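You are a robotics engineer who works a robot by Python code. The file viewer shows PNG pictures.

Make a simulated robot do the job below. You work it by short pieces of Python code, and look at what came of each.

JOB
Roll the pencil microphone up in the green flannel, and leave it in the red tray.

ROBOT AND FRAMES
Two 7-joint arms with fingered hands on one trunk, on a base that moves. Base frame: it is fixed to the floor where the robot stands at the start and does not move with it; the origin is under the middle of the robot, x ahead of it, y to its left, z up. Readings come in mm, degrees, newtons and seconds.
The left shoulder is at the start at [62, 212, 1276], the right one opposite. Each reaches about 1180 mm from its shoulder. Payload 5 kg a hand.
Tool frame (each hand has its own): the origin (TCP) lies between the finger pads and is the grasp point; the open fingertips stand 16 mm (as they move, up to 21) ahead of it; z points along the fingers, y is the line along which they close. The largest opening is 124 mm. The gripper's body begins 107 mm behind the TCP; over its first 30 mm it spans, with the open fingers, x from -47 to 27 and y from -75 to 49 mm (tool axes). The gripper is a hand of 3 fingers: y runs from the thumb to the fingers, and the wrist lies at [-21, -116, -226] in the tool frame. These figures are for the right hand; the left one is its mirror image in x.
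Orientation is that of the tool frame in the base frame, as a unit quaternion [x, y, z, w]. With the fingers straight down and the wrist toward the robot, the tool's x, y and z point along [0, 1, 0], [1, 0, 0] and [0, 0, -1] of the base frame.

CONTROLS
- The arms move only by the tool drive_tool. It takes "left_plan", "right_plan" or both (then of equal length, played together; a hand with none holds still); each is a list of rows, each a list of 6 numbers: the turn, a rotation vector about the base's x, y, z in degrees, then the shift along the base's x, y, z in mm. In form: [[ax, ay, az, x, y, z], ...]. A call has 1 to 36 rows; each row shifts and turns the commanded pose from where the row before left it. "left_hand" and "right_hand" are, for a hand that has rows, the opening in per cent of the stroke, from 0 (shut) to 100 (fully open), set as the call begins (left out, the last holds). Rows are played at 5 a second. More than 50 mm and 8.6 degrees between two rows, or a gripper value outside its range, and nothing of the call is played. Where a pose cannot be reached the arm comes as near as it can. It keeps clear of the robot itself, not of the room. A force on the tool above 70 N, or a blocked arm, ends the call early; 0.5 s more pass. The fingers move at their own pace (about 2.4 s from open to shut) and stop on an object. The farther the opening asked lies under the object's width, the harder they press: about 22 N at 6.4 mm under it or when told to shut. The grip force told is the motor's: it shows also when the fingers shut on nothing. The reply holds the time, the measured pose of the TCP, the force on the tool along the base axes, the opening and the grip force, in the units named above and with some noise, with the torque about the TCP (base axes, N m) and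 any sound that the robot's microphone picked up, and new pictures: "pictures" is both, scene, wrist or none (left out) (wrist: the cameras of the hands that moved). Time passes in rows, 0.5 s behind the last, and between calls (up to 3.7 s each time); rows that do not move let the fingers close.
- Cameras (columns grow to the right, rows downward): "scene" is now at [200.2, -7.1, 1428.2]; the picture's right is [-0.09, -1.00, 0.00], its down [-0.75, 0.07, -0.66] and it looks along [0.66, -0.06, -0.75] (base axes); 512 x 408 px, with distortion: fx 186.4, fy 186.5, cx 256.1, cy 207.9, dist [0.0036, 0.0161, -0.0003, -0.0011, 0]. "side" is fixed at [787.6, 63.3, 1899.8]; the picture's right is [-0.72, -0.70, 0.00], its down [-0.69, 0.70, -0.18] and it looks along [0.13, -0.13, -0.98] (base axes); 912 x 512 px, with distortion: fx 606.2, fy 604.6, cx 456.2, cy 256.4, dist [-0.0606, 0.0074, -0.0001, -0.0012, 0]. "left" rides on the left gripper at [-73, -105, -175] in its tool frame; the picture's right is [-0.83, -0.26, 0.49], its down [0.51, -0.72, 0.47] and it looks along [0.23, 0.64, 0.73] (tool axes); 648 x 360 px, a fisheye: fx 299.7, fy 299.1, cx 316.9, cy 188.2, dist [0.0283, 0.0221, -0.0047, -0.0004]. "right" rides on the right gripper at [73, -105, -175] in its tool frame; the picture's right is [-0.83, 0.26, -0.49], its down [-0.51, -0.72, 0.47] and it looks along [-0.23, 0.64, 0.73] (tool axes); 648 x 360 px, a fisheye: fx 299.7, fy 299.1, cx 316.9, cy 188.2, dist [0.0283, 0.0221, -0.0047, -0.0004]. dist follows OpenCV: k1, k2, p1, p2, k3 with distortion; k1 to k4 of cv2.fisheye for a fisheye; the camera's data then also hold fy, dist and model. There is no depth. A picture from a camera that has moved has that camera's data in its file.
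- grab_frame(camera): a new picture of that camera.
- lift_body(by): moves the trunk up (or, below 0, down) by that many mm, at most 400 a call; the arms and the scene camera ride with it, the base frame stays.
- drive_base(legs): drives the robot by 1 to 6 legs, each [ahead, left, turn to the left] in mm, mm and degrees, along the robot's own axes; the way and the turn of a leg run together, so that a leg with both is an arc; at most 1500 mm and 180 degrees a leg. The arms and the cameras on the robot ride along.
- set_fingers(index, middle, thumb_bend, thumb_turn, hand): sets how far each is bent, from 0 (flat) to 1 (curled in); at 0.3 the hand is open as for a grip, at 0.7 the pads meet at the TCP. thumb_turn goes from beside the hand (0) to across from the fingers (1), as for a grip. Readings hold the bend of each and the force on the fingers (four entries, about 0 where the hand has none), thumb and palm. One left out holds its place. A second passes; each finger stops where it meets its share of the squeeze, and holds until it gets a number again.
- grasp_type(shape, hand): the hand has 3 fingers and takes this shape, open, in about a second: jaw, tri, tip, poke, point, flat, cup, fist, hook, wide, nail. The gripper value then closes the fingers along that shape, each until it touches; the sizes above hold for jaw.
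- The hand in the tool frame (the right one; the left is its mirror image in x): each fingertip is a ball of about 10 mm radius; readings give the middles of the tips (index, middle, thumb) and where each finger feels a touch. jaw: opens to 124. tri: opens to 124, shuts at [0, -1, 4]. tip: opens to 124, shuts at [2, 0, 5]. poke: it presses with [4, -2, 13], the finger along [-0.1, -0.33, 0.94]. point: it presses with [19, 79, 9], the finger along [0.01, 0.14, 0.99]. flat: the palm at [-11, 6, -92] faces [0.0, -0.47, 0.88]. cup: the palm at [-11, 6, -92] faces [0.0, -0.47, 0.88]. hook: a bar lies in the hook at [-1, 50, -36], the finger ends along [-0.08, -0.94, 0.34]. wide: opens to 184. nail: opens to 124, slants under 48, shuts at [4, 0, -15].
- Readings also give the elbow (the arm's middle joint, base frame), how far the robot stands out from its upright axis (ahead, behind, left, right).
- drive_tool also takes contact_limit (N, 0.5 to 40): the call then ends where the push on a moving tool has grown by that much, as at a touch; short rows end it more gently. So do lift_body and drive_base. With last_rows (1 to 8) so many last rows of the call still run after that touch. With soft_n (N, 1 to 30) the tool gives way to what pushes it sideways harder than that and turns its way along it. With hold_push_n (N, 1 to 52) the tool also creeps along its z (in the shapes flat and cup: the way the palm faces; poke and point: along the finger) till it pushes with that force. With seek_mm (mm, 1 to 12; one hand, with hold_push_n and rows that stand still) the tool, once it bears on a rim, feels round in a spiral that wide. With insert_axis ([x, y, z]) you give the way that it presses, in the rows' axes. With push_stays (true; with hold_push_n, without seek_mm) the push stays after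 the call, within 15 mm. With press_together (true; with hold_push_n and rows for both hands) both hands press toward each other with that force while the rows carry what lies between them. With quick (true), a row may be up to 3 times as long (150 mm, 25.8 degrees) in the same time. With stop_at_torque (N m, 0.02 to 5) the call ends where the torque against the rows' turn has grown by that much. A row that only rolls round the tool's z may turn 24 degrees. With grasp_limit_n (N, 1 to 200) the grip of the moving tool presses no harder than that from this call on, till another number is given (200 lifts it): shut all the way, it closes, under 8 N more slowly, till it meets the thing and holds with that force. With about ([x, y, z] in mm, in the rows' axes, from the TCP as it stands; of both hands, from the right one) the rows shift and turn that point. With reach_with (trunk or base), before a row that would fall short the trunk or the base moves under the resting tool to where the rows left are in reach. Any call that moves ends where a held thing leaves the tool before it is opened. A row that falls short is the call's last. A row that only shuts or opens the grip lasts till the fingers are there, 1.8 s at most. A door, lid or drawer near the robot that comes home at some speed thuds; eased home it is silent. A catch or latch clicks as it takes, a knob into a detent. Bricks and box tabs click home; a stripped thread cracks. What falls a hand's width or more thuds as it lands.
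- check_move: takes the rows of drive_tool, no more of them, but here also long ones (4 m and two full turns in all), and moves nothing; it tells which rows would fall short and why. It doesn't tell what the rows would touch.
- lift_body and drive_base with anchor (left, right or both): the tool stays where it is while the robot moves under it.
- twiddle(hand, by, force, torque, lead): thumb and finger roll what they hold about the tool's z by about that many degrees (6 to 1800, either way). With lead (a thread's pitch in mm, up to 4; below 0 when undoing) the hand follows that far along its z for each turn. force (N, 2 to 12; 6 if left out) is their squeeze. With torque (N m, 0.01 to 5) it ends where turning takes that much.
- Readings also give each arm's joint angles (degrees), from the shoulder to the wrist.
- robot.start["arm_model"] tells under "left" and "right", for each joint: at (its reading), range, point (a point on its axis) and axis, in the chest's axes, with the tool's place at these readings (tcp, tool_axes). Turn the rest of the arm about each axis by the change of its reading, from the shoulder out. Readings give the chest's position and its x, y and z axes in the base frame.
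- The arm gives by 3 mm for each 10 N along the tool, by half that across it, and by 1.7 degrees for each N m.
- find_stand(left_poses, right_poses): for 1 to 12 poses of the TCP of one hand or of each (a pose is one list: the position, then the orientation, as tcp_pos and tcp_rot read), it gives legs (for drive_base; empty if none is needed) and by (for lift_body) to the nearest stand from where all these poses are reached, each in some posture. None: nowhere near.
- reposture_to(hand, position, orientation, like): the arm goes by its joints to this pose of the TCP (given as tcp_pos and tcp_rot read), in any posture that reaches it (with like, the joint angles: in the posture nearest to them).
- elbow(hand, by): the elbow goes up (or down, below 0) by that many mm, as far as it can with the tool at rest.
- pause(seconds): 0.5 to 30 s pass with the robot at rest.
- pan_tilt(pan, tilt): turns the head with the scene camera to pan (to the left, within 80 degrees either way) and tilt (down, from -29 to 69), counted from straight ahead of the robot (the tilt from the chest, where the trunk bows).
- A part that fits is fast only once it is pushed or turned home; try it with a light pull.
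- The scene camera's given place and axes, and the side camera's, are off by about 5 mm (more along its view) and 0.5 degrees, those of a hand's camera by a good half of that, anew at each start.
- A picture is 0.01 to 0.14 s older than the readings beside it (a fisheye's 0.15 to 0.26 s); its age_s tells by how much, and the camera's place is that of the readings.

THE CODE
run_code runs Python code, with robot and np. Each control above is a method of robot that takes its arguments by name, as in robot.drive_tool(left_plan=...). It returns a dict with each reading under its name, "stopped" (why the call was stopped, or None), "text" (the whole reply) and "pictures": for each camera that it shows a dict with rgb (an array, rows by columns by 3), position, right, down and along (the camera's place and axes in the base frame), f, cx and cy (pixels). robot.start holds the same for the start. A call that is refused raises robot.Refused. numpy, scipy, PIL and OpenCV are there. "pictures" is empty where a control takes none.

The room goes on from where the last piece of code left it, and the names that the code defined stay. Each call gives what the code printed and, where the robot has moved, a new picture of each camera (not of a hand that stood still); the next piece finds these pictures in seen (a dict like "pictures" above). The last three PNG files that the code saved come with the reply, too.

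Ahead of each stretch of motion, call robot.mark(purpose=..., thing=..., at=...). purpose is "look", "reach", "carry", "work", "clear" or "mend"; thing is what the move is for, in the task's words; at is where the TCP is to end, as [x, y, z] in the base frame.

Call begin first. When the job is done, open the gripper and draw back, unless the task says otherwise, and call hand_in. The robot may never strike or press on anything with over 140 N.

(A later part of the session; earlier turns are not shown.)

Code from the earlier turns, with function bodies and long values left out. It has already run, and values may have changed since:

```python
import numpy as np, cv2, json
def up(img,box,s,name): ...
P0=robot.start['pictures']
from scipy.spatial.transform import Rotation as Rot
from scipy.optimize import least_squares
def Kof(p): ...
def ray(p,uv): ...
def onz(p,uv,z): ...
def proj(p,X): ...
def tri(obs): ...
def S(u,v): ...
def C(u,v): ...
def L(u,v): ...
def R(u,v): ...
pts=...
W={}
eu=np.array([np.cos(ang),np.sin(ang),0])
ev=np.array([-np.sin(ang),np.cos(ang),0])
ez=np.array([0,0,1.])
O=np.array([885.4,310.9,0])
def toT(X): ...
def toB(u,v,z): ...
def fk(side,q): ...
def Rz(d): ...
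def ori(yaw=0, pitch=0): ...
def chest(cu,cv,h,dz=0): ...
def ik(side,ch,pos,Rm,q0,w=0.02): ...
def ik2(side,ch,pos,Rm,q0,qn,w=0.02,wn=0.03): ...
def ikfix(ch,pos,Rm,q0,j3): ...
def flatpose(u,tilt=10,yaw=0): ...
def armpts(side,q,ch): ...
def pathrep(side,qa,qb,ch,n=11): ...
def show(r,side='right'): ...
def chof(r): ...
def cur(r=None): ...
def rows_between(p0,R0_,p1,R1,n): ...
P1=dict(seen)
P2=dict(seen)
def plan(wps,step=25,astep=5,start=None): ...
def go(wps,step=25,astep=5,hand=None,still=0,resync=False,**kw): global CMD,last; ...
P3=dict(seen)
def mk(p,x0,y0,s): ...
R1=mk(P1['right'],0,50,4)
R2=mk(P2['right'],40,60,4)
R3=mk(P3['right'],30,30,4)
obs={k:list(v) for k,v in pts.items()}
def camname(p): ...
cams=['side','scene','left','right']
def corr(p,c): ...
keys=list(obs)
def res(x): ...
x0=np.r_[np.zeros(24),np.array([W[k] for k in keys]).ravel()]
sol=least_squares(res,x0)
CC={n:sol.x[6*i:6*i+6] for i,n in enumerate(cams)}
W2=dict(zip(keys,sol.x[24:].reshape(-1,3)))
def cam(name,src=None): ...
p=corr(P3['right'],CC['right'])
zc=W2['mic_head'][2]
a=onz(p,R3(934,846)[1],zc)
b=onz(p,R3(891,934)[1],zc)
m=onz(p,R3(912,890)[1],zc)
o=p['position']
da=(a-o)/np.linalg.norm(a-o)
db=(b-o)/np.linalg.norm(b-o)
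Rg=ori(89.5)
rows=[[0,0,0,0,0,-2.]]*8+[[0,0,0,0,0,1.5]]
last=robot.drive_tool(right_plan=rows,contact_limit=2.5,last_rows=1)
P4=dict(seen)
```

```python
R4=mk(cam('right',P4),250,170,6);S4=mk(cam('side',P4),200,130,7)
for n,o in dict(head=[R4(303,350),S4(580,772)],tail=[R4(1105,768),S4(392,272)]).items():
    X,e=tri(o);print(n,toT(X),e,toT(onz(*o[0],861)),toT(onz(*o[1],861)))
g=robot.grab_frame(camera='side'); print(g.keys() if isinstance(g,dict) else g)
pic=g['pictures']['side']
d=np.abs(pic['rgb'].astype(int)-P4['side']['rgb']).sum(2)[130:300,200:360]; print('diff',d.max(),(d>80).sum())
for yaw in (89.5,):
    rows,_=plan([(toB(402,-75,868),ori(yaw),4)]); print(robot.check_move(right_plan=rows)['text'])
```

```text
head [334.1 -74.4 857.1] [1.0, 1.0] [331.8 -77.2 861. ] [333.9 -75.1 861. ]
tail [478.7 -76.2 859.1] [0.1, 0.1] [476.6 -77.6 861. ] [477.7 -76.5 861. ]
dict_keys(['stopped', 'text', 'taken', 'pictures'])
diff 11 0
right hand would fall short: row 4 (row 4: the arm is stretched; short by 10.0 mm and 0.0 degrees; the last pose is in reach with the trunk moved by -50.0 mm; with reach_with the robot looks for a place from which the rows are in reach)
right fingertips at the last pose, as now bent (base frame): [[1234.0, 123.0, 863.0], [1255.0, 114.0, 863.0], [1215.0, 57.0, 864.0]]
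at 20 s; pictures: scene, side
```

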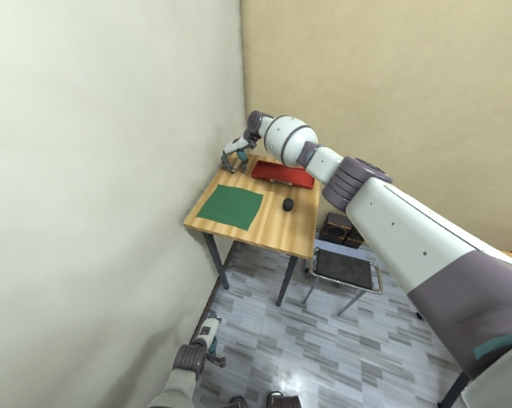

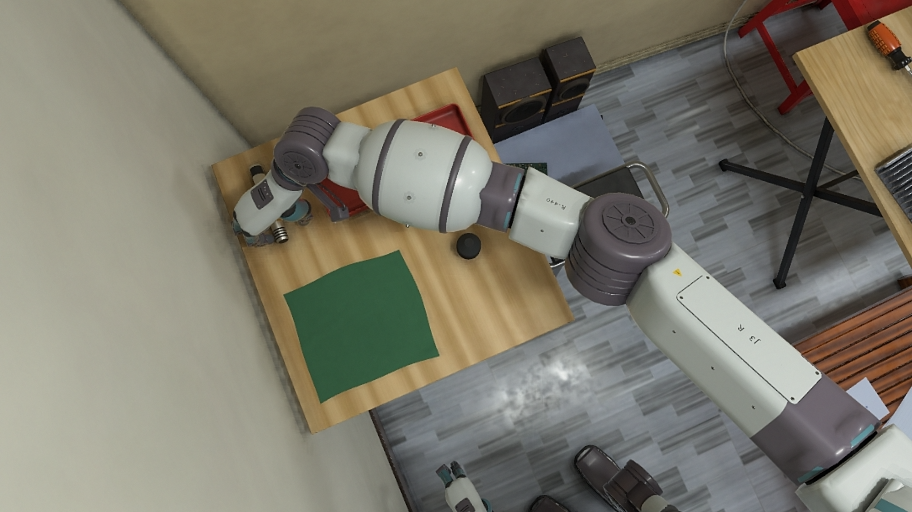

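```python
def lean(Rm,deg): return Rot.from_rotvec(-ev*np.radians(deg)).as_matrix()@Rm   # top of the hand goes toward -u
Rg=lean(ori(89.3,1.5),6)
wps=[(toB(360,-76,871),lean(ori(89.3,1.5),1.5),2),(toB(402,-75,868.5),Rg,4)]
rows,_=plan(wps); c=robot.check_move(right_plan=rows)['text']; print(c)
if c.startswith('every'):
    robot.mark(purpose="reach",thing="pencil microphone",at=toB(402,-75,868).round().tolist())
    go(wps,still=1)
    up(robot.grab_frame(camera='right')['pictures']['right']['rgb'],(200,150,480,360),4,'a.png')
```

```text
every row is in reach
right fingertips at the last pose, as now bent (base frame): [[1235.0, 123.0, 864.0], [1256.0, 114.0, 866.0], [1216.0, 57.0, 864.0]]
stopped: None t 21.2
 tcpT [400.8 -74.4 868.9] F [-0.4  0.4  0.2] w 47.6 grip 0.1 ff [0.0, 0.1, 0.0, 0.0, 0.0, 0.0]
 q [95.5, 5.1, -62.1, 28.3, 87.7, -57.3, -59.0] elbowT [  52.2 -470.3 1142.6] bend [0.55, 0.55, 0.55, 1.0]
 tipsT [array([393.7, -41.3, 864. ]), array([417.2, -41.6, 867.1]), array([ 401.4, -109.3,  864.6])]
["right joints allow a turn about the tool's z of: [130.0, 0.0]"]
at 21 s; pictures: scene, right, side, a.png
```

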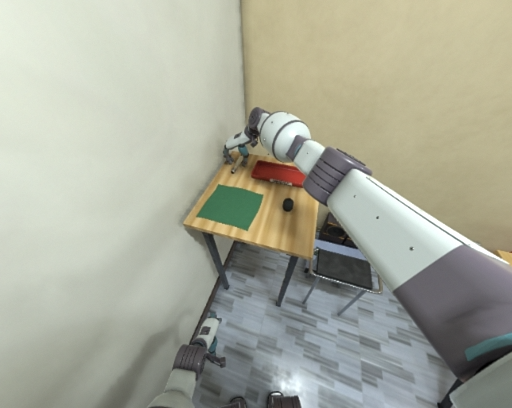

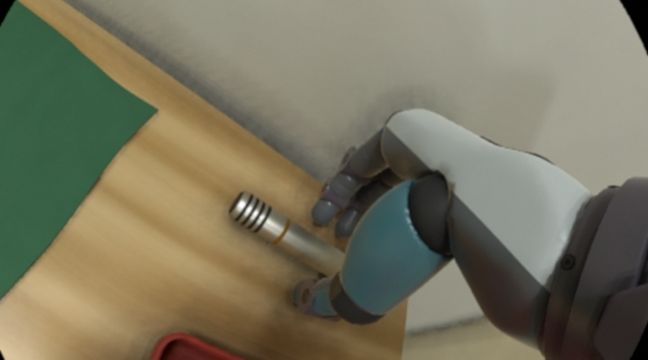

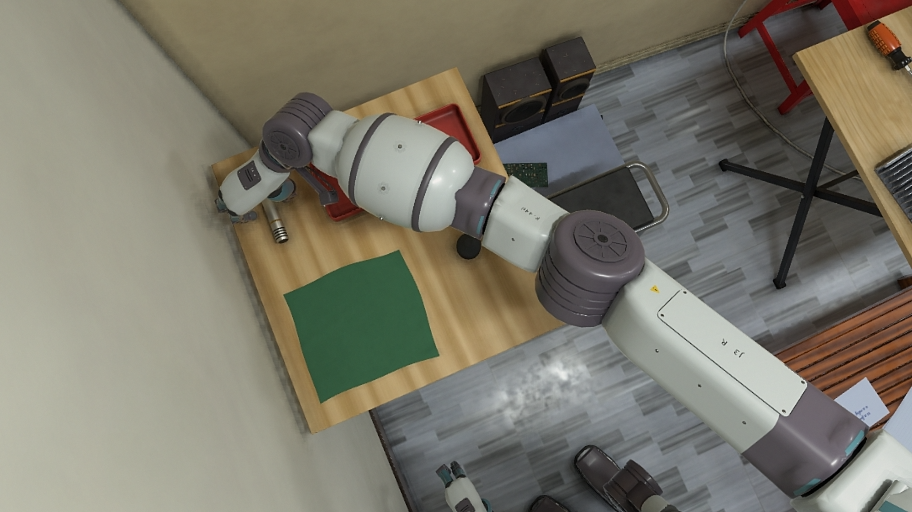

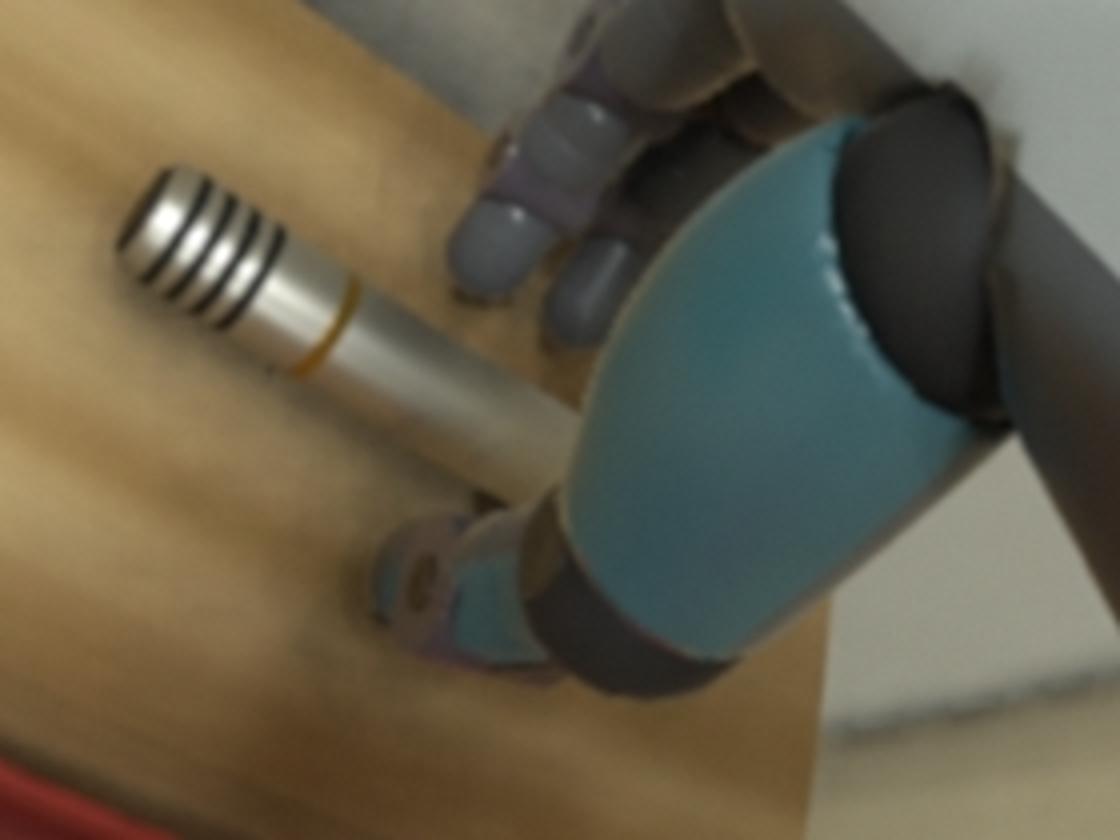

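```python
go([(toB(402,-75,866),Rg,1)],hand=0,grasp_limit_n=10,still=5);
print(last['right_fingertips'])
```

```text
stopped: None t 22.9
 tcpT [401.1 -75.9 867.4] F [-0.  -1.2  3. ] w 16.4 grip 9.5 ff [4.0, 1.2, 0.0, 0.0, 7.8, 0.0]
 q [95.5, 5.0, -62.1, 28.2, 87.5, -57.3, -59.0] elbowT [  53.2 -470.  1142.1] bend [0.66, 0.66, 0.63, 1.0]
 tipsT [array([393.6, -59.4, 861.1]), array([416.4, -60.1, 865.1]), array([400.9, -98.7, 863.3])]
["right joints allow a turn about the tool's z of: [130.0, 0.0]"]
[[8.3, 16.3, 5.9], [-14.8, 15.8, 4.3], [0.4, -22.9, 3.5]]
at 23 s; pictures: scene, right, side
```

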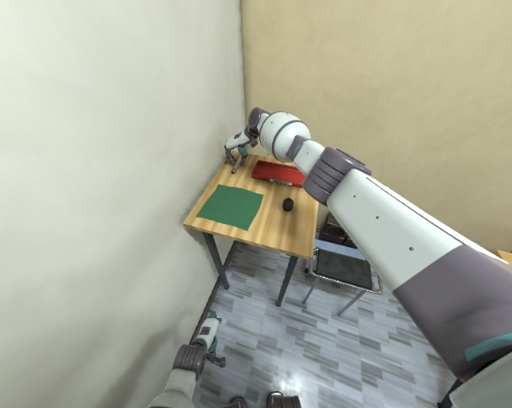

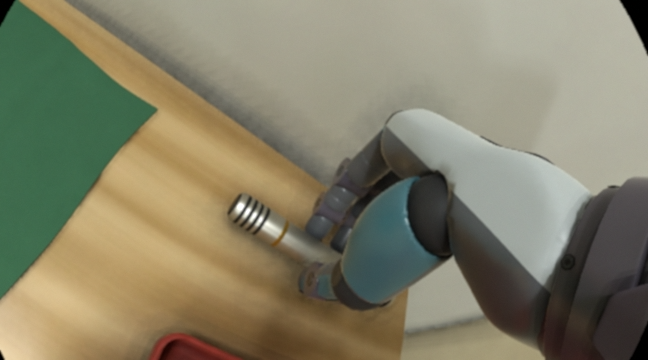

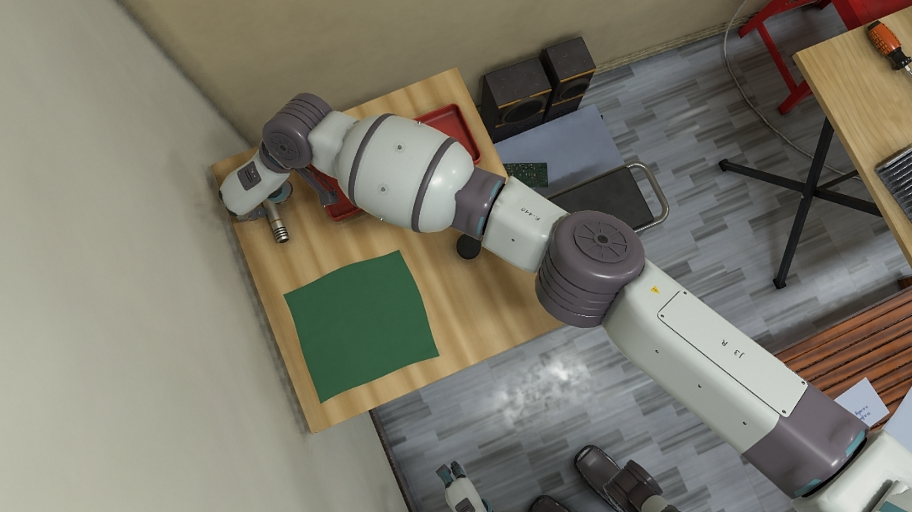

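```python
ZT=850.
def topview(p,z=ZT,u0=-20,u1=480,v0=20,v1=-500,s=2):
    us=np.arange(u1,u0,-1/s); vs=np.arange(v0,v1,-1/s)
    U,V=np.meshgrid(us,vs,indexing='ij')
    X=O+U[...,None]*eu+V[...,None]*ev+z*ez
    uv=proj(p,X.reshape(-1,3)).reshape(*U.shape,2).astype(np.float32)
    return cv2.remap(p['rgb'],uv[...,0],uv[...,1],cv2.INTER_CUBIC),us,vs
def green(im):
    im=im.astype(int); return (im[...,1]>im[...,0]+15)&(im[...,1]>im[...,2]+8)
for nm,p in (('side',corr(P0['side'],CC['side'])),('right',corr(P2['right'],CC['right']))):
    im,us,vs=topview(p,850.5,0,300,0,-300); m=green(im)
    print(nm,[(v,float(us[m[:,np.argmin(abs(vs-v))]].min()),float(us[m[:,np.argmin(abs(vs-v))]].max())) for v in range(-50,-250,-23)])
    print([(u,float(vs[m[np.argmin(abs(us-u))]].max()),float(vs[m[np.argmin(abs(us-u))]].min())) for u in range(60,240,28)])
pg,Rgm=cur()
mic_in_tool=Rgm.T@(toB(406,-78.5,861)-pg); axis_in_tool=Rgm.T@eu; print(mic_in_tool,axis_in_tool*100)
def turn(Rm,deg): return Rz(deg)@Rm
robot.mark(purpose="carry",thing="pencil microphone",at=toB(135,-143,869).round().tolist())
wps=[(toB(398,-77,880),Rg,2),(toB(370,-90,905),turn(Rg,-8),3),(toB(250,-135,915),turn(Rg,-52),9),(toB(140,-141,892),turn(Rg,-92),8)]
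rows,_=plan(wps); c=robot.check_move(right_plan=rows)['text']; print(c)
if c.startswith('every'): go(wps,still=1)
```

```text
side [(-50, 49.5, 244.5), (-73, 50.5, 244.5), (-96, 49.5, 245.5), (-119, 48.0, 247.5), (-142, 47.5, 248.5), (-165, 47.5, 248.0), (-188, 47.5, 245.0), (-211, 46.0, 241.0), (-234, 42.5, 238.5)]
[(60, -33.0, -248.0), (88, -33.5, -250.5), (116, -34.5, -255.0), (144, -36.0, -258.0), (172, -39.0, -258.5), (200, -41.5, -257.0), (228, -41.0, -255.5)]
right [(-50, 50.5, 242.5), (-73, 52.0, 242.5), (-96, 51.5, 243.5), (-119, 50.0, 245.5), (-142, 49.5, 247.5), (-165, 50.0, 247.0), (-188, 49.5, 244.5), (-211, 48.5, 240.5), (-234, 45.0, 238.0)]
[(60, -39.0, -250.0), (88, -39.5, -253.0), (116, -39.0, -257.0), (144, -40.5, -260.0), (172, -43.0, -261.0), (200, -46.0, -259.0), (228, -45.0, -256.5)]
[-4.2 -2.8  6.8] [-99.5   0.6  10.3]
every row is in reach
right fingertips at the last pose, as now bent (base frame): [[979.0, 128.0, 886.0], [970.0, 107.0, 889.0], [941.0, 137.0, 887.0]]
stopped: None t 28.0
 tcpT [ 139.1 -140.9  890.6] F [-1.1  0.2 -0.8] w 14.7 grip 9.8 ff [7.0, 2.7, 0.0, 0.0, 9.4, 0.0]
 q [83.8, 16.2, -73.4, 98.1, 22.8, -108.9, 87.1] elbowT [  43.  -569.1 1050.2] bend [0.66, 0.66, 0.63, 1.0]
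 tipsT [array([ 155.1, -132.7,  884.7]), array([ 153.9, -157.7,  888.2]), array([ 116.7, -141.2,  886.4])]
["right joints allow a turn about the tool's z of: [80.0, -250.0]"]
at 28 s; pictures: scene, right, side
```

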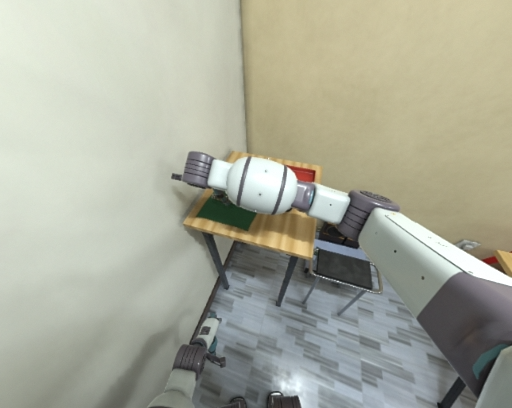

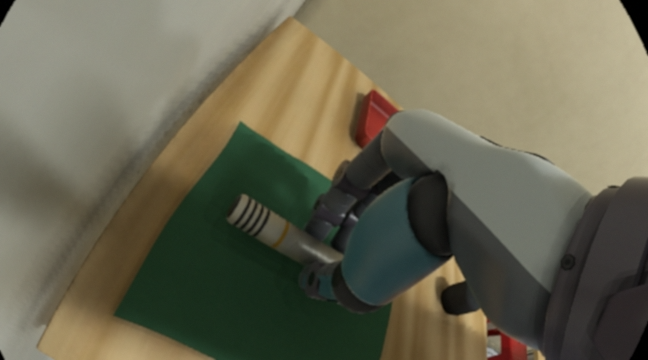

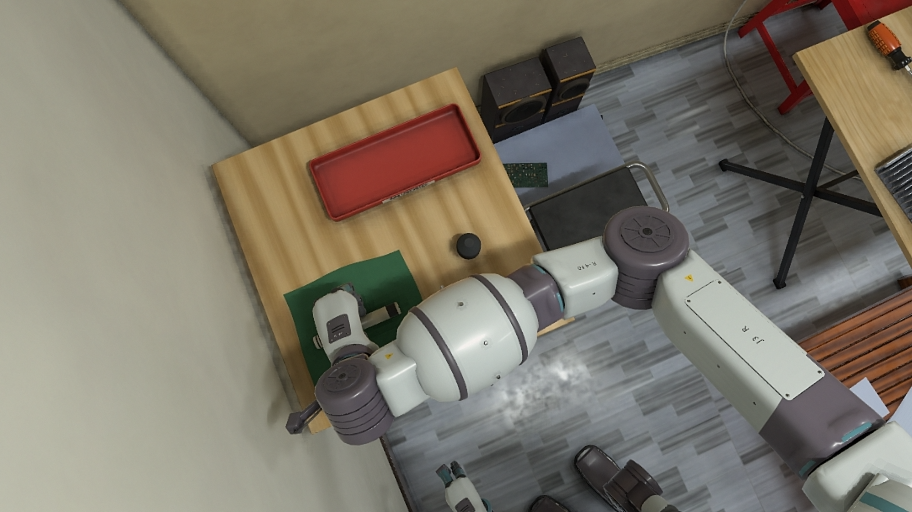

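```python
P5=dict(seen)
up(P5['right']['rgb'],(200,150,480,360),4,'a.png')
up(P5['side']['rgb'],(280,240,450,410),7,'b.png')
```

```text
at 28 s; pictures: a.png, b.png
```

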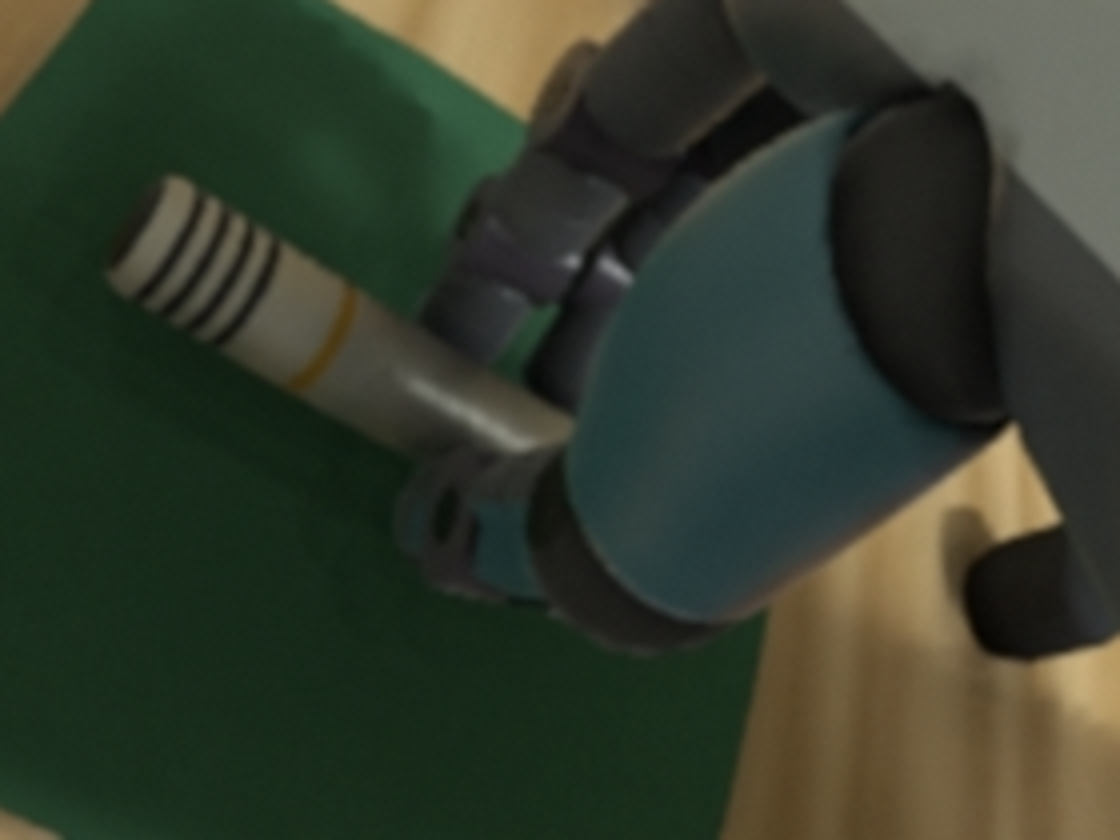

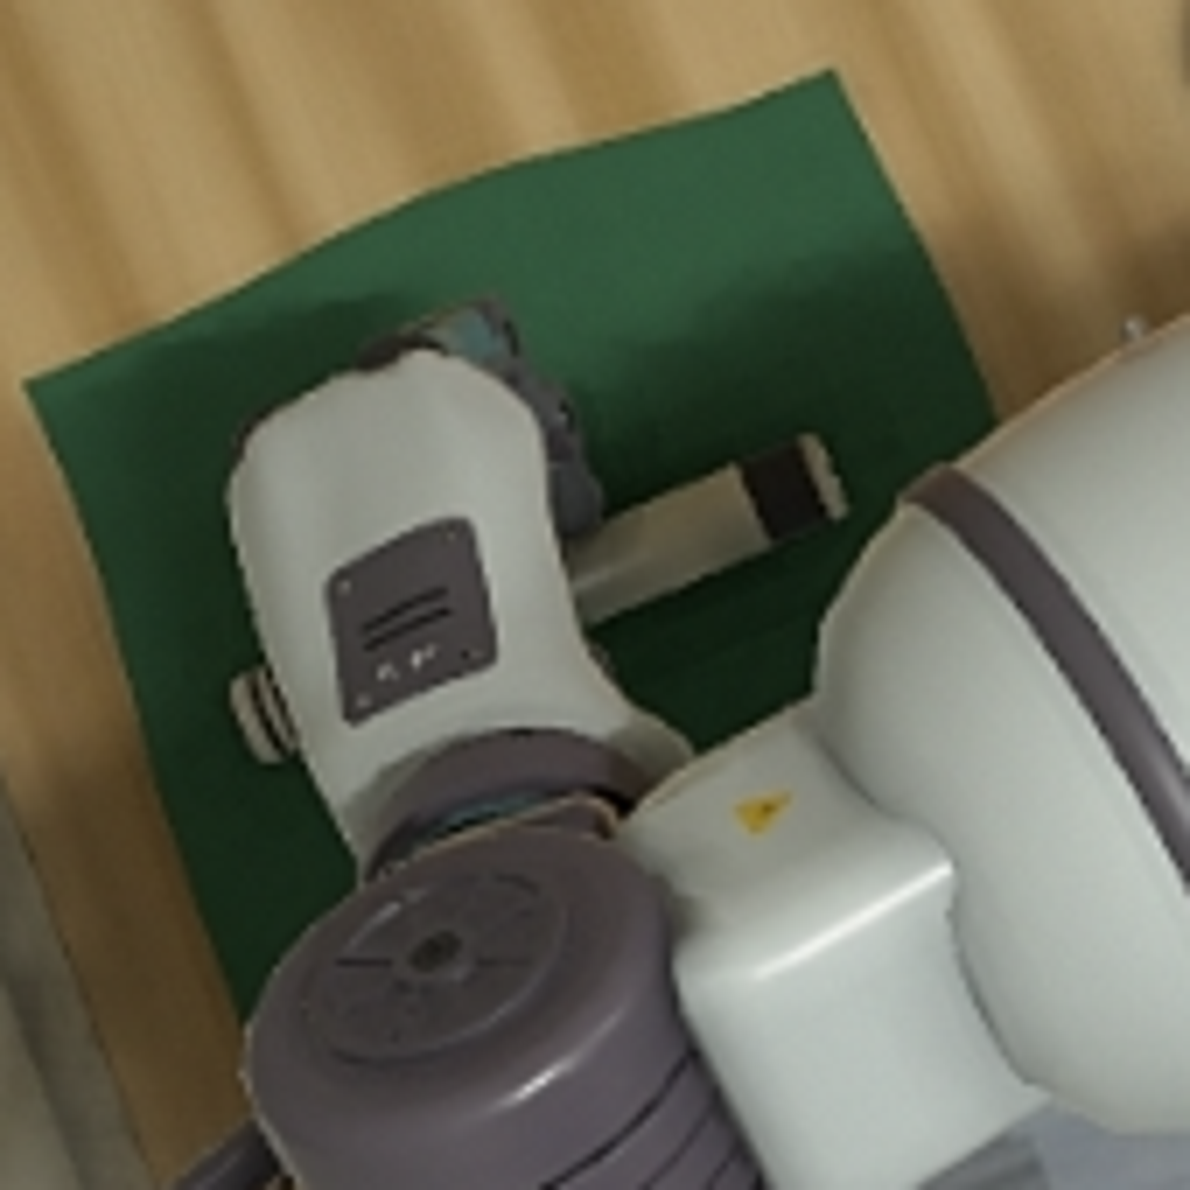

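```python
R5=mk(cam('right',P5),200,150,4);S5=mk(cam('side',P5),280,240,7)
X,e=tri([R5(140,222),S5(248,722)]);print('head',toT(X),e)
print('tail',toT(onz(*S5(828,475),X[2])),toT(onz(*S5(248,722),X[2])))
robot.mark(purpose="carry",thing="pencil microphone",at=toB(140,-143,868).round().tolist())
Rp=turn(Rg,-91.5)
rows,end=plan([(toB(140,-143,875),Rp,2),(toB(140,-143,863),Rp,6)])
last=robot.drive_tool(right_plan=rows,contact_limit=1.8); show(last); CMD=list(cur()); print([l for l in last['text'].split('\n') if 'touch' in l])
```

```text
head [138.8 -69.3 884.7] [2.1, 2.1]
tail [ 139.4 -216.7  884.7] [140.1 -67.5 884.7]
stopped: stopped in row 7 (right hand): the force on the tool changed by as much as was asked; the commanded pose now lies on the row's line, as far along as the tool got t 30.2
 tcpT [ 140.4 -142.1  869.1] F [-0.2 -0.2 -0.5] w 15.1 grip 9.1 ff [7.4, 2.6, 0.0, 0.0, 10.0, 0.0]
 q [83.0, 16.6, -74.8, 97.3, 22.2, -107.1, 87.9] elbowT [  39.7 -572.1 1045.8] bend [0.66, 0.67, 0.63, 1.0]
 tipsT [array([ 156.4, -133.9,  863.2]), array([ 155.4, -159.6,  867.2]), array([ 118.8, -142.1,  864.1])]
['right_touch: [[8.3, 7.8, 6.7], [-15.3, 8.3, 6.2], [0.0, -13.9, 6.4]]']
at 30 s; pictures: scene, right, side
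```

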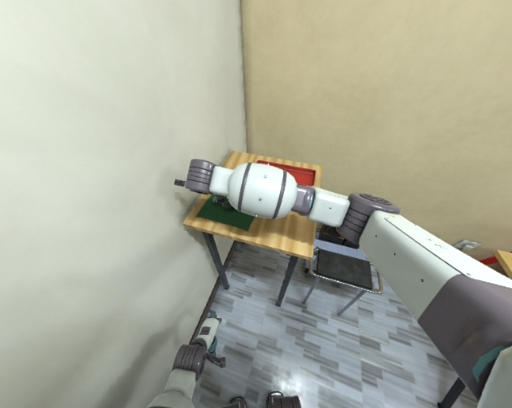

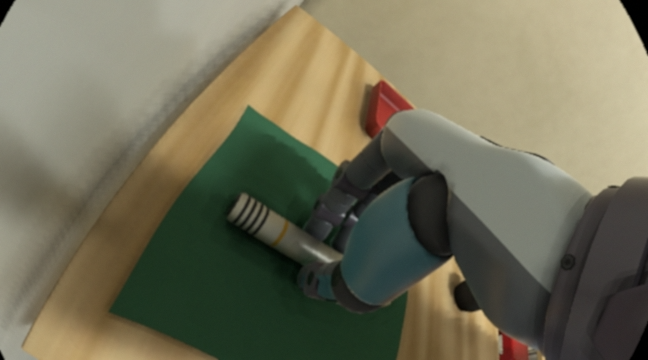

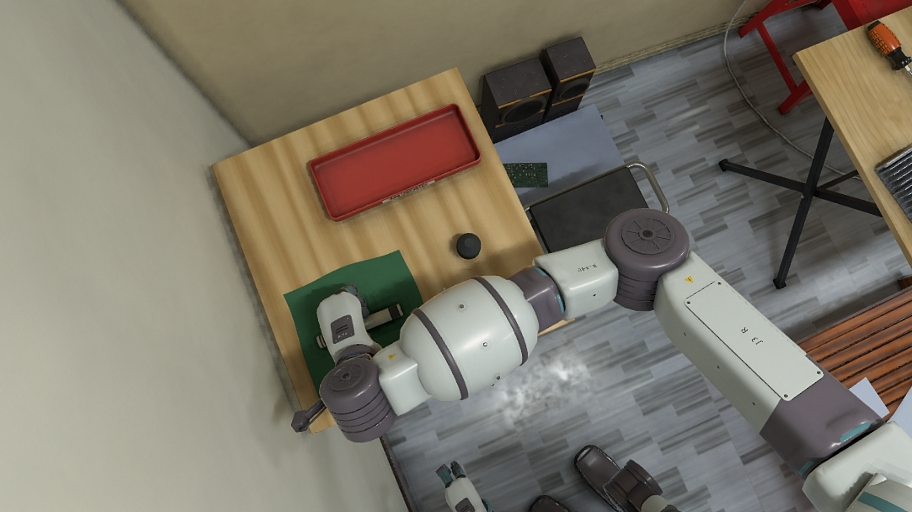

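```python
def rollu(Rm,deg): return Rot.from_rotvec(eu*np.radians(deg)).as_matrix()@Rm  # top of the hand goes toward -v
Rpin=rollu(ori(-2,2.5),2)
wps=[(toB(138,-142.5,869.5),Rp,3),(toB(138,-142.5,898),Rp,3),(toB(95,-141,899),Rpin,3),(toB(81,-140,888),Rpin,2),(toB(80,-140,876),Rpin,2)]
rows,_=plan(wps); c=robot.check_move(right_plan=rows+[[0,0,0,0,0,-10]])['text']; print(c)
if c.startswith('every'):
    robot.mark(purpose="clear",thing="pencil microphone",at=toB(138,-142.5,898).round().tolist())
    go(wps[:2],hand=27)
    robot.mark(purpose="reach",thing="green flannel, near edge",at=toB(80,-140,867).round().tolist())
    go(wps[2:],still=1)
    up(robot.grab_frame(camera='right')['pictures']['right']['rgb'],(100,80,480,360),3,'a.png')
```

```text
every row is in reach
right fingertips at the last pose, as now bent (base frame): [[923.0, 153.0, 862.0], [914.0, 130.0, 862.0], [886.0, 160.0, 861.0]]
stopped: None t 31.9
 tcpT [ 137.  -143.1  898.6] F [-0.4 -0.5 -0.7] w 31.2 grip 0.0 ff [0.0, 0.0, 0.1, 0.1, 0.1, 0.1]
 q [84.0, 16.9, -73.0, 99.5, 23.3, -109.1, 86.9] elbowT [  45.4 -575.8 1052.7] bend [0.59, 0.59, 0.6, 1.0]
 tipsT [array([ 164.5, -135.2,  892.9]), array([ 162.4, -160.2,  896.1]), array([ 109.3, -142.9,  894.1])]
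["right joints allow a turn about the tool's z of: [80.0, -250.0]"]
stopped: None t 33.8
 tcpT [  78.9 -140.8  876.7] F [0.8 0.5 0.1] w 31.2 grip 0.2 ff [0.0, 0.0, 0.0, 0.0, 0.0, 0.0]
 q [78.5, 18.3, -73.8, 107.9, 18.2, -107.7, 94.8] elbowT [  25.3 -595.9 1016.8] bend [0.59, 0.59, 0.6, 1.0]
 tipsT [array([ 106.5, -132.3,  872.7]), array([ 104.2, -157.5,  872.4]), array([  51.3, -140. ,  871.7])]
["right joints allow a turn about the tool's z of: [60.0, -270.0]"]
at 34 s; pictures: scene, right, side, a.png
```

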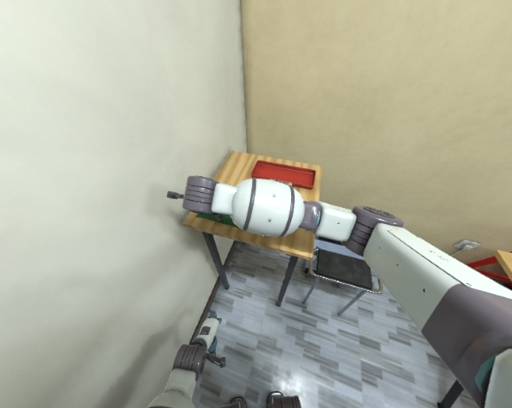

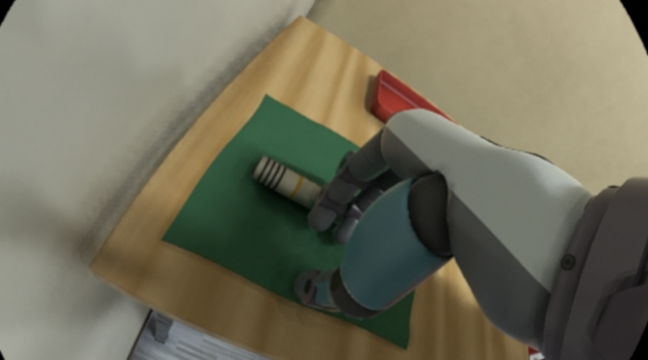

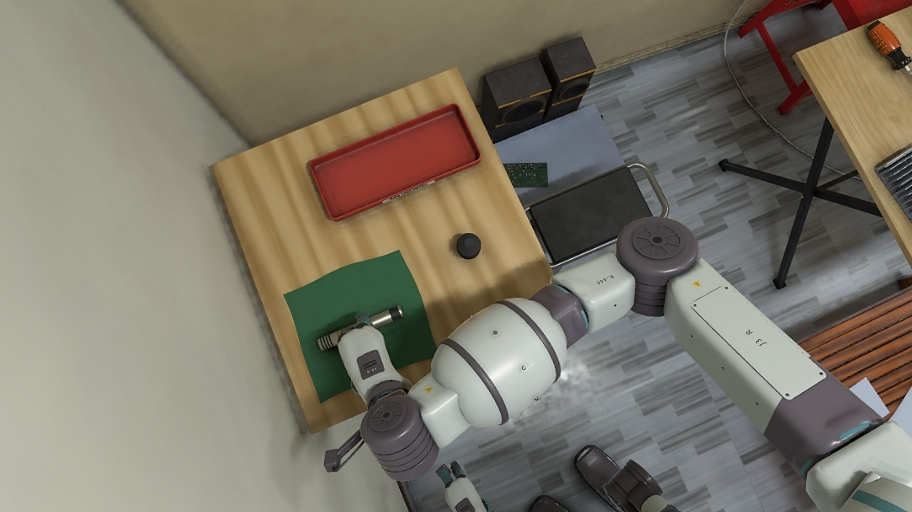

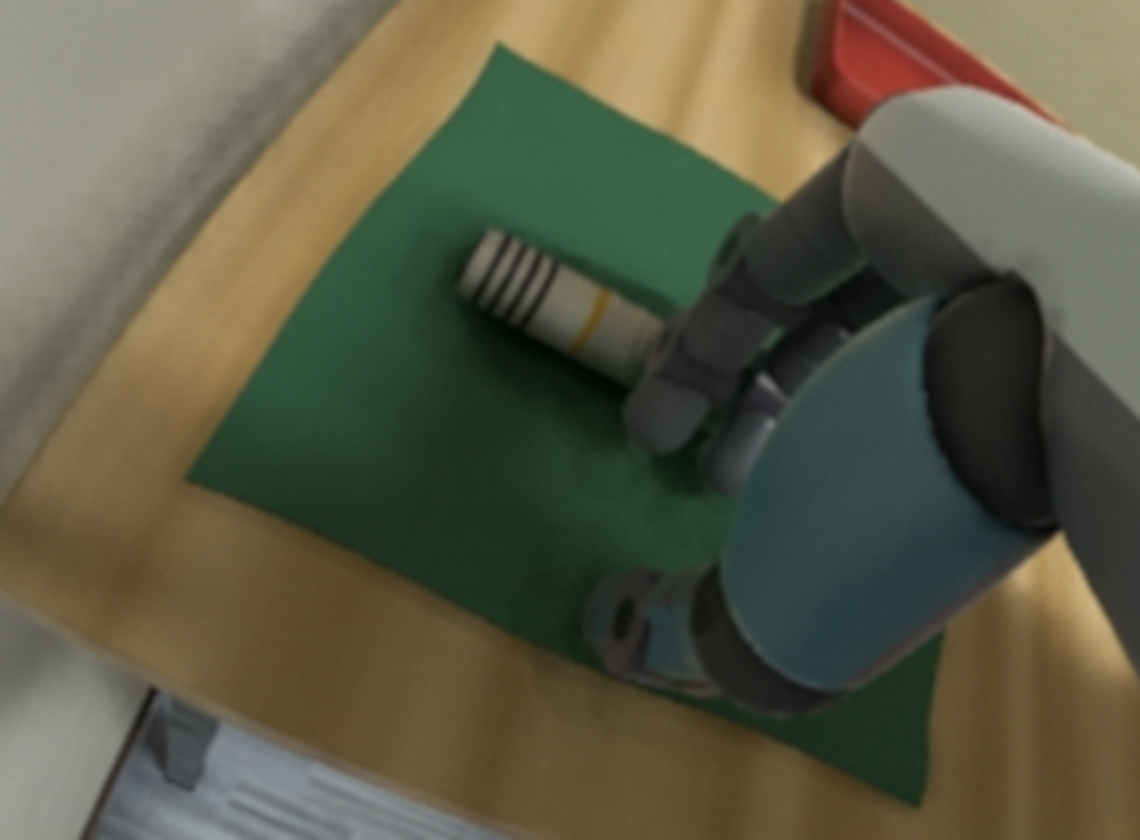

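```python
P6=dict(seen)
R6=mk(cam('right',P6),100,80,3)
for z in(851,852.5):
    print(z,[toT(onz(*R6(*uv),z))[:2] for uv in[(187,478),(400,580),(560,655),(700,707),(800,748),(921,806)]])
print('mic head',toT(onz(*R6(476,260),863)),'ring',toT(onz(*R6(592,321),863)))
s=cam('side',P6); print(toT(onz(s,(319,345),863)),toT(onz(s,(401,310.5),863)))
```

```text
851 [array([ 42.4, -36.3]), array([ 43.6, -90. ]), array([  42.6, -131.9]), array([  43.5, -171.4]), array([  42.2, -203.3]), array([  36.7, -248.3])]
852.5 [array([ 41.9, -36.5]), array([ 43. , -89.8]), array([  42.1, -131.4]), array([  42.9, -170.6]), array([  41.6, -202.3]), array([  36.2, -246.9])]
mic head [130.3 -73.1 863. ] ring [ 130.8 -109.4  863. ]
[136.7 -68.1 863. ] [ 135.3 -218.5  863. ]
at 34 s; pictures: none, as the robot has not moved
```

```python
robot.mark(purpose="reach",thing="green flannel, near edge",at=toB(76,-140,866).round().tolist())
go([(toB(76,-140,869),Rpin,1),(toB(76,-140,867.5),Rpin,1)],still=3,hold_push_n=4,resync=True)
```

```text
stopped: None t 35.0
 tcpT [  75.9 -141.1  867.4] F [-1.   0.6  3.3] w 32.4 grip 0.0 ff [0.0, 0.3, 0.0, 0.0, 0.1, 0.0]
 q [77.7, 18.2, -74.0, 107.7, 17.6, -107.3, 95.1] elbowT [  22.6 -595.7 1007. ] bend [0.59, 0.59, 0.59, 1.0]
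 tipsT [array([ 103.5, -132.5,  863.3]), array([ 101.3, -157.7,  863. ]), array([  48.6, -140.2,  862.7])]
["right joints allow a turn about the tool's z of: [60.0, -270.0]"]
at 35 s; pictures: scene, right, side
```

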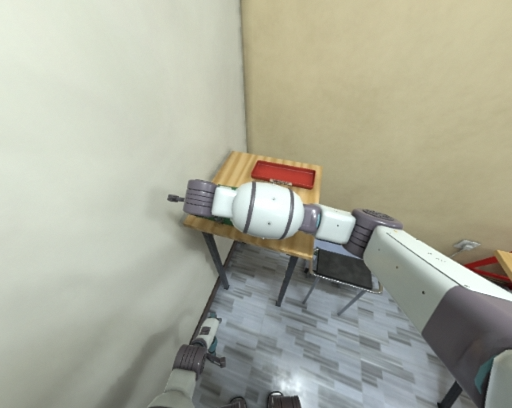

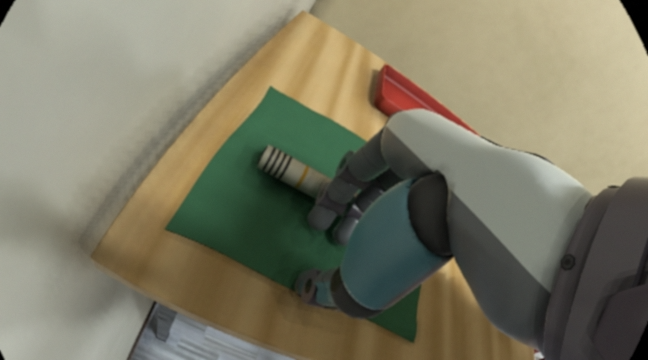

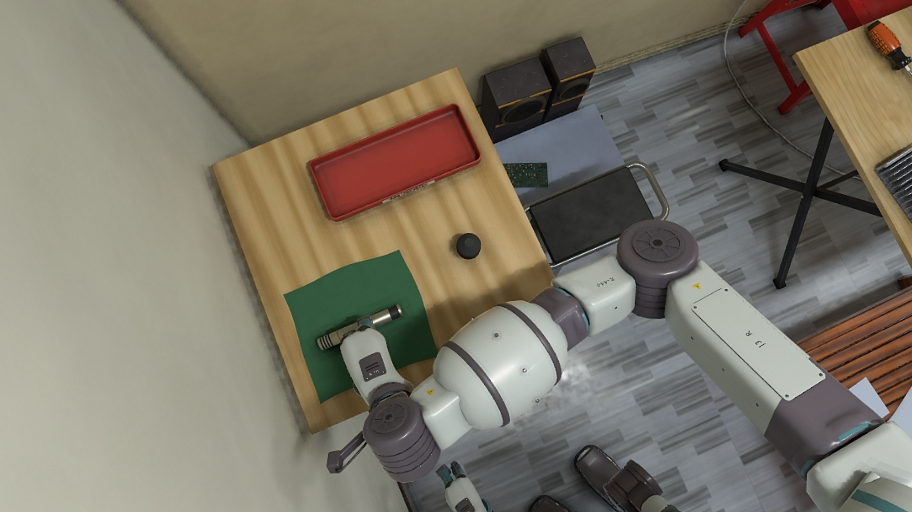

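```python
ang2=np.radians(-2); du=np.cos(ang2)*eu+np.sin(ang2)*ev
robot.mark(purpose="work",thing="pinch up the green flannel's near edge",at=toB(88,-141,867).round().tolist())
rows=[[0,0,0,*map(float,du*4.0)]]*3+[[0.]*6]*3
last=robot.drive_tool(right_plan=rows,right_hand=0,hold_push_n=4,grasp_limit_n=12); show(last); CMD=[cur()[0],Rpin]
print([l for l in last['text'].split('\n') if 'touch' in l])
def zoom(name='a.png',box=(100,80,480,360),s=3,gam=0.7):
    im=robot.grab_frame(camera='right')['pictures']['right']
    globals()['RC']=corr(im,CC['right'])
    up((255*(im['rgb']/255.)**gam).astype(np.uint8),box,s,name)
def zoomS(name='b.png',box=(260,220,480,430),s=5,gam=0.7):
    im=robot.grab_frame(camera='side')['pictures']['side']
    globals()['SC']=corr(im,CC['side'])
    up((255*(im['rgb']/255.)**gam).astype(np.uint8),box,s,name)
zoom();zoomS()
```

```text
stopped: None t 36.8
 tcpT [  86.9 -140.2  868.4] F [-1.3  0.8  5.7] w 0.0 grip 0.1 ff [0.1, 0.0, 0.0, 0.0, 4.0, 0.1]
 q [78.0, 18.5, -73.6, 106.7, 17.6, -106.3, 94.2] elbowT [  21.5 -599.1 1012.7] bend [0.7, 0.71, 0.7, 1.0]
 tipsT [array([  88.6, -131.5,  864.3]), array([  90.3, -155.6,  861.4]), array([  76. , -140. ,  863.6])]
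['right_touch: [-, -, [3.8, -11.1, 10.6]]']
at 37 s; pictures: scene, right, side, a.png, b.png
```

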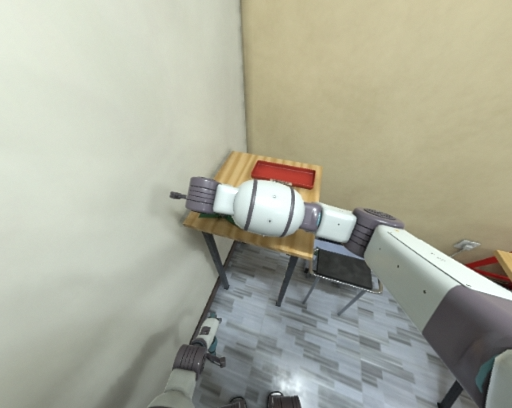

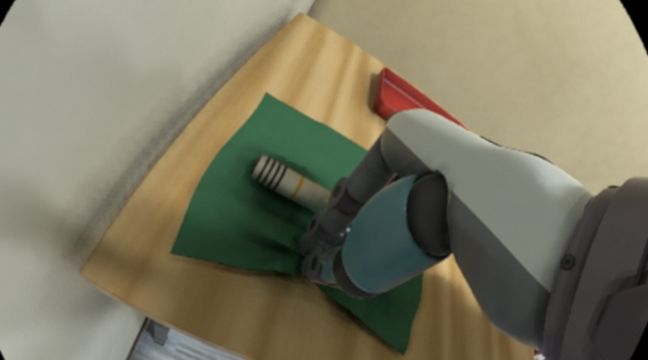

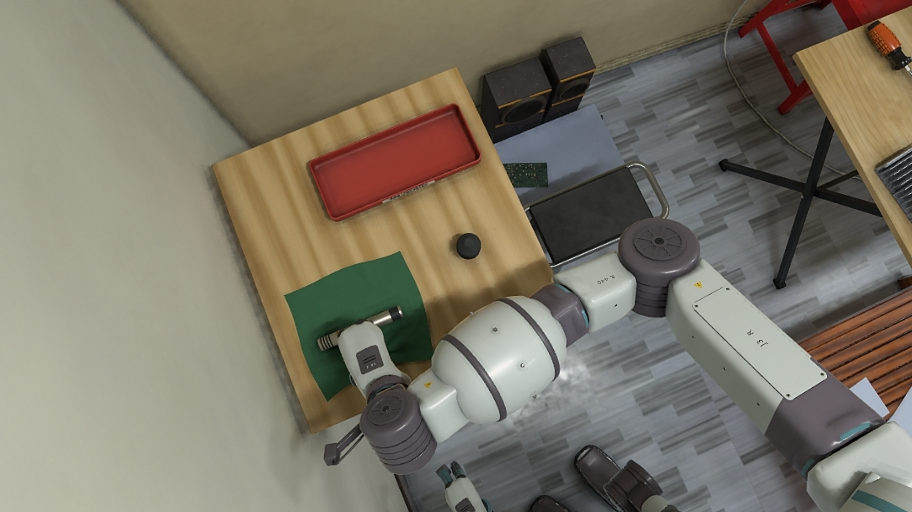

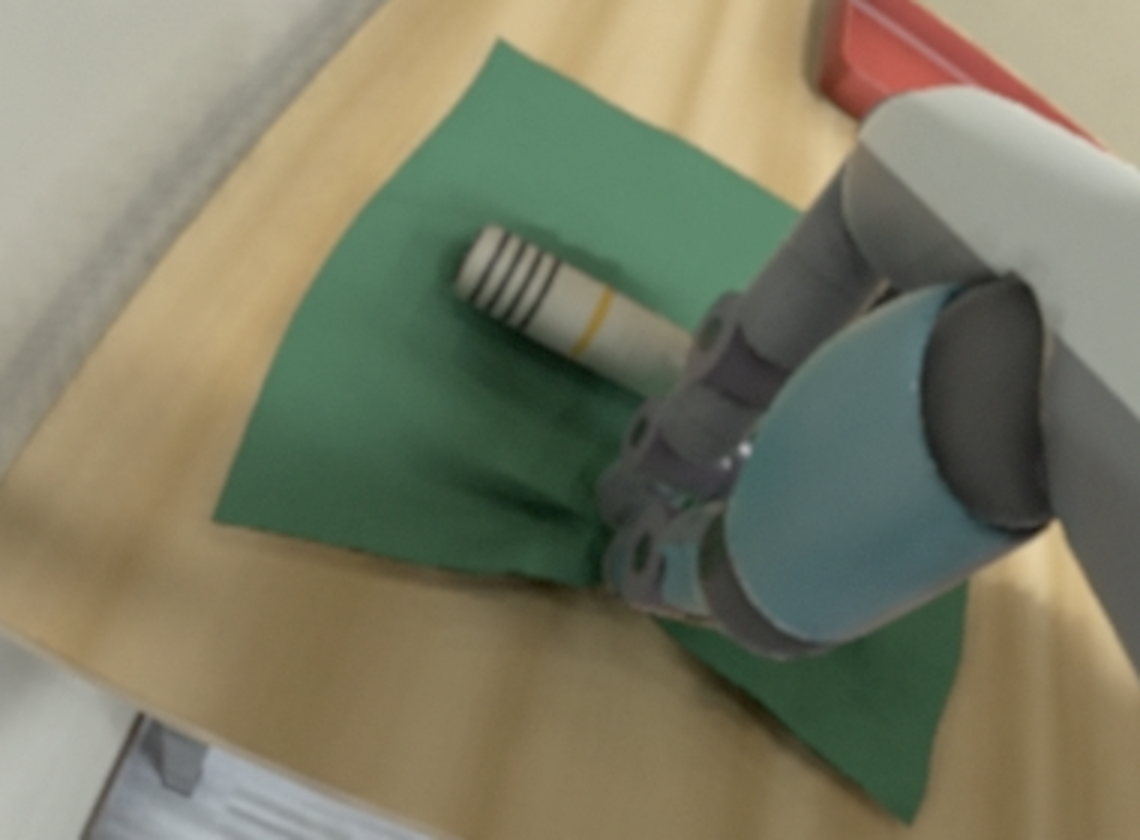

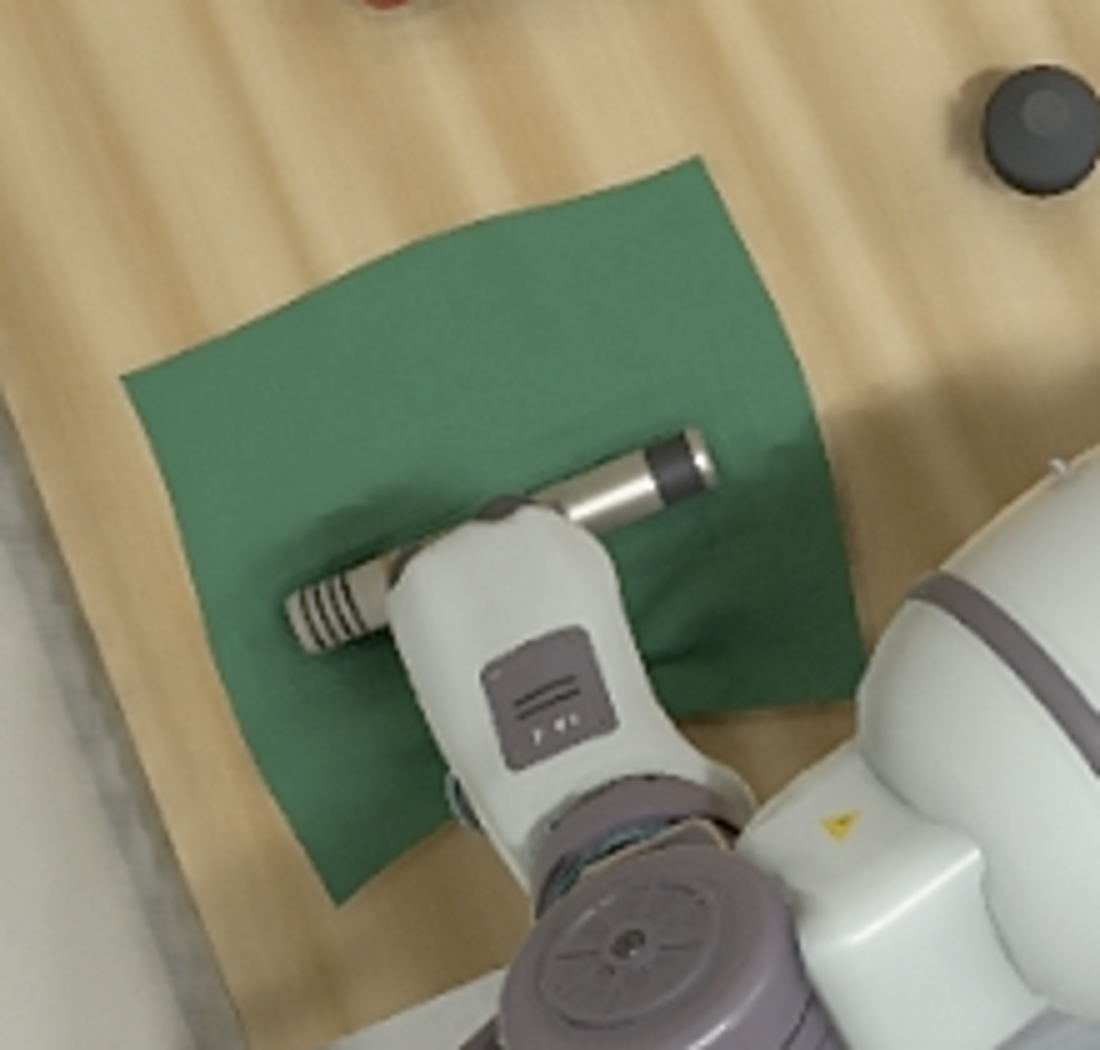

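```python
robot.mark(purpose="work",thing="fold the green flannel's edge over the microphone",at=toB(148,-142,888).round().tolist())
go([(toB(89,-140.5,879),Rpin,2),(toB(96,-140.7,892),Rpin,2),(toB(106,-141,901),Rpin,2)],still=1)
print(last['right_fingertips'])
zoom();zoomS()
```

```text
stopped: None t 38.6
 tcpT [ 105.9 -141.2  899. ] F [ 0.8 -0.4  0.5] w 0.0 grip 11.9 ff [0.0, 0.0, 0.1, 0.0, 0.0, 0.1]
 q [79.7, 18.7, -71.1, 106.5, 19.4, -107.2, 91.8] elbowT [  33.8 -597.5 1027. ] bend [0.7, 0.71, 0.7, 1.0]
 tipsT [array([ 109.8, -133. ,  894.3]), array([ 111.4, -157.8,  893.4]), array([  96.3, -142.9,  893.2])]
["right joints allow a turn about the tool's z of: [70.0, -260.0]"]
[[8.2, 3.4, 5.1], [-16.5, 5.8, 5.3], [-2.2, -9.8, 5.3]]
at 39 s; pictures: scene, right, side, a.png, b.png
```

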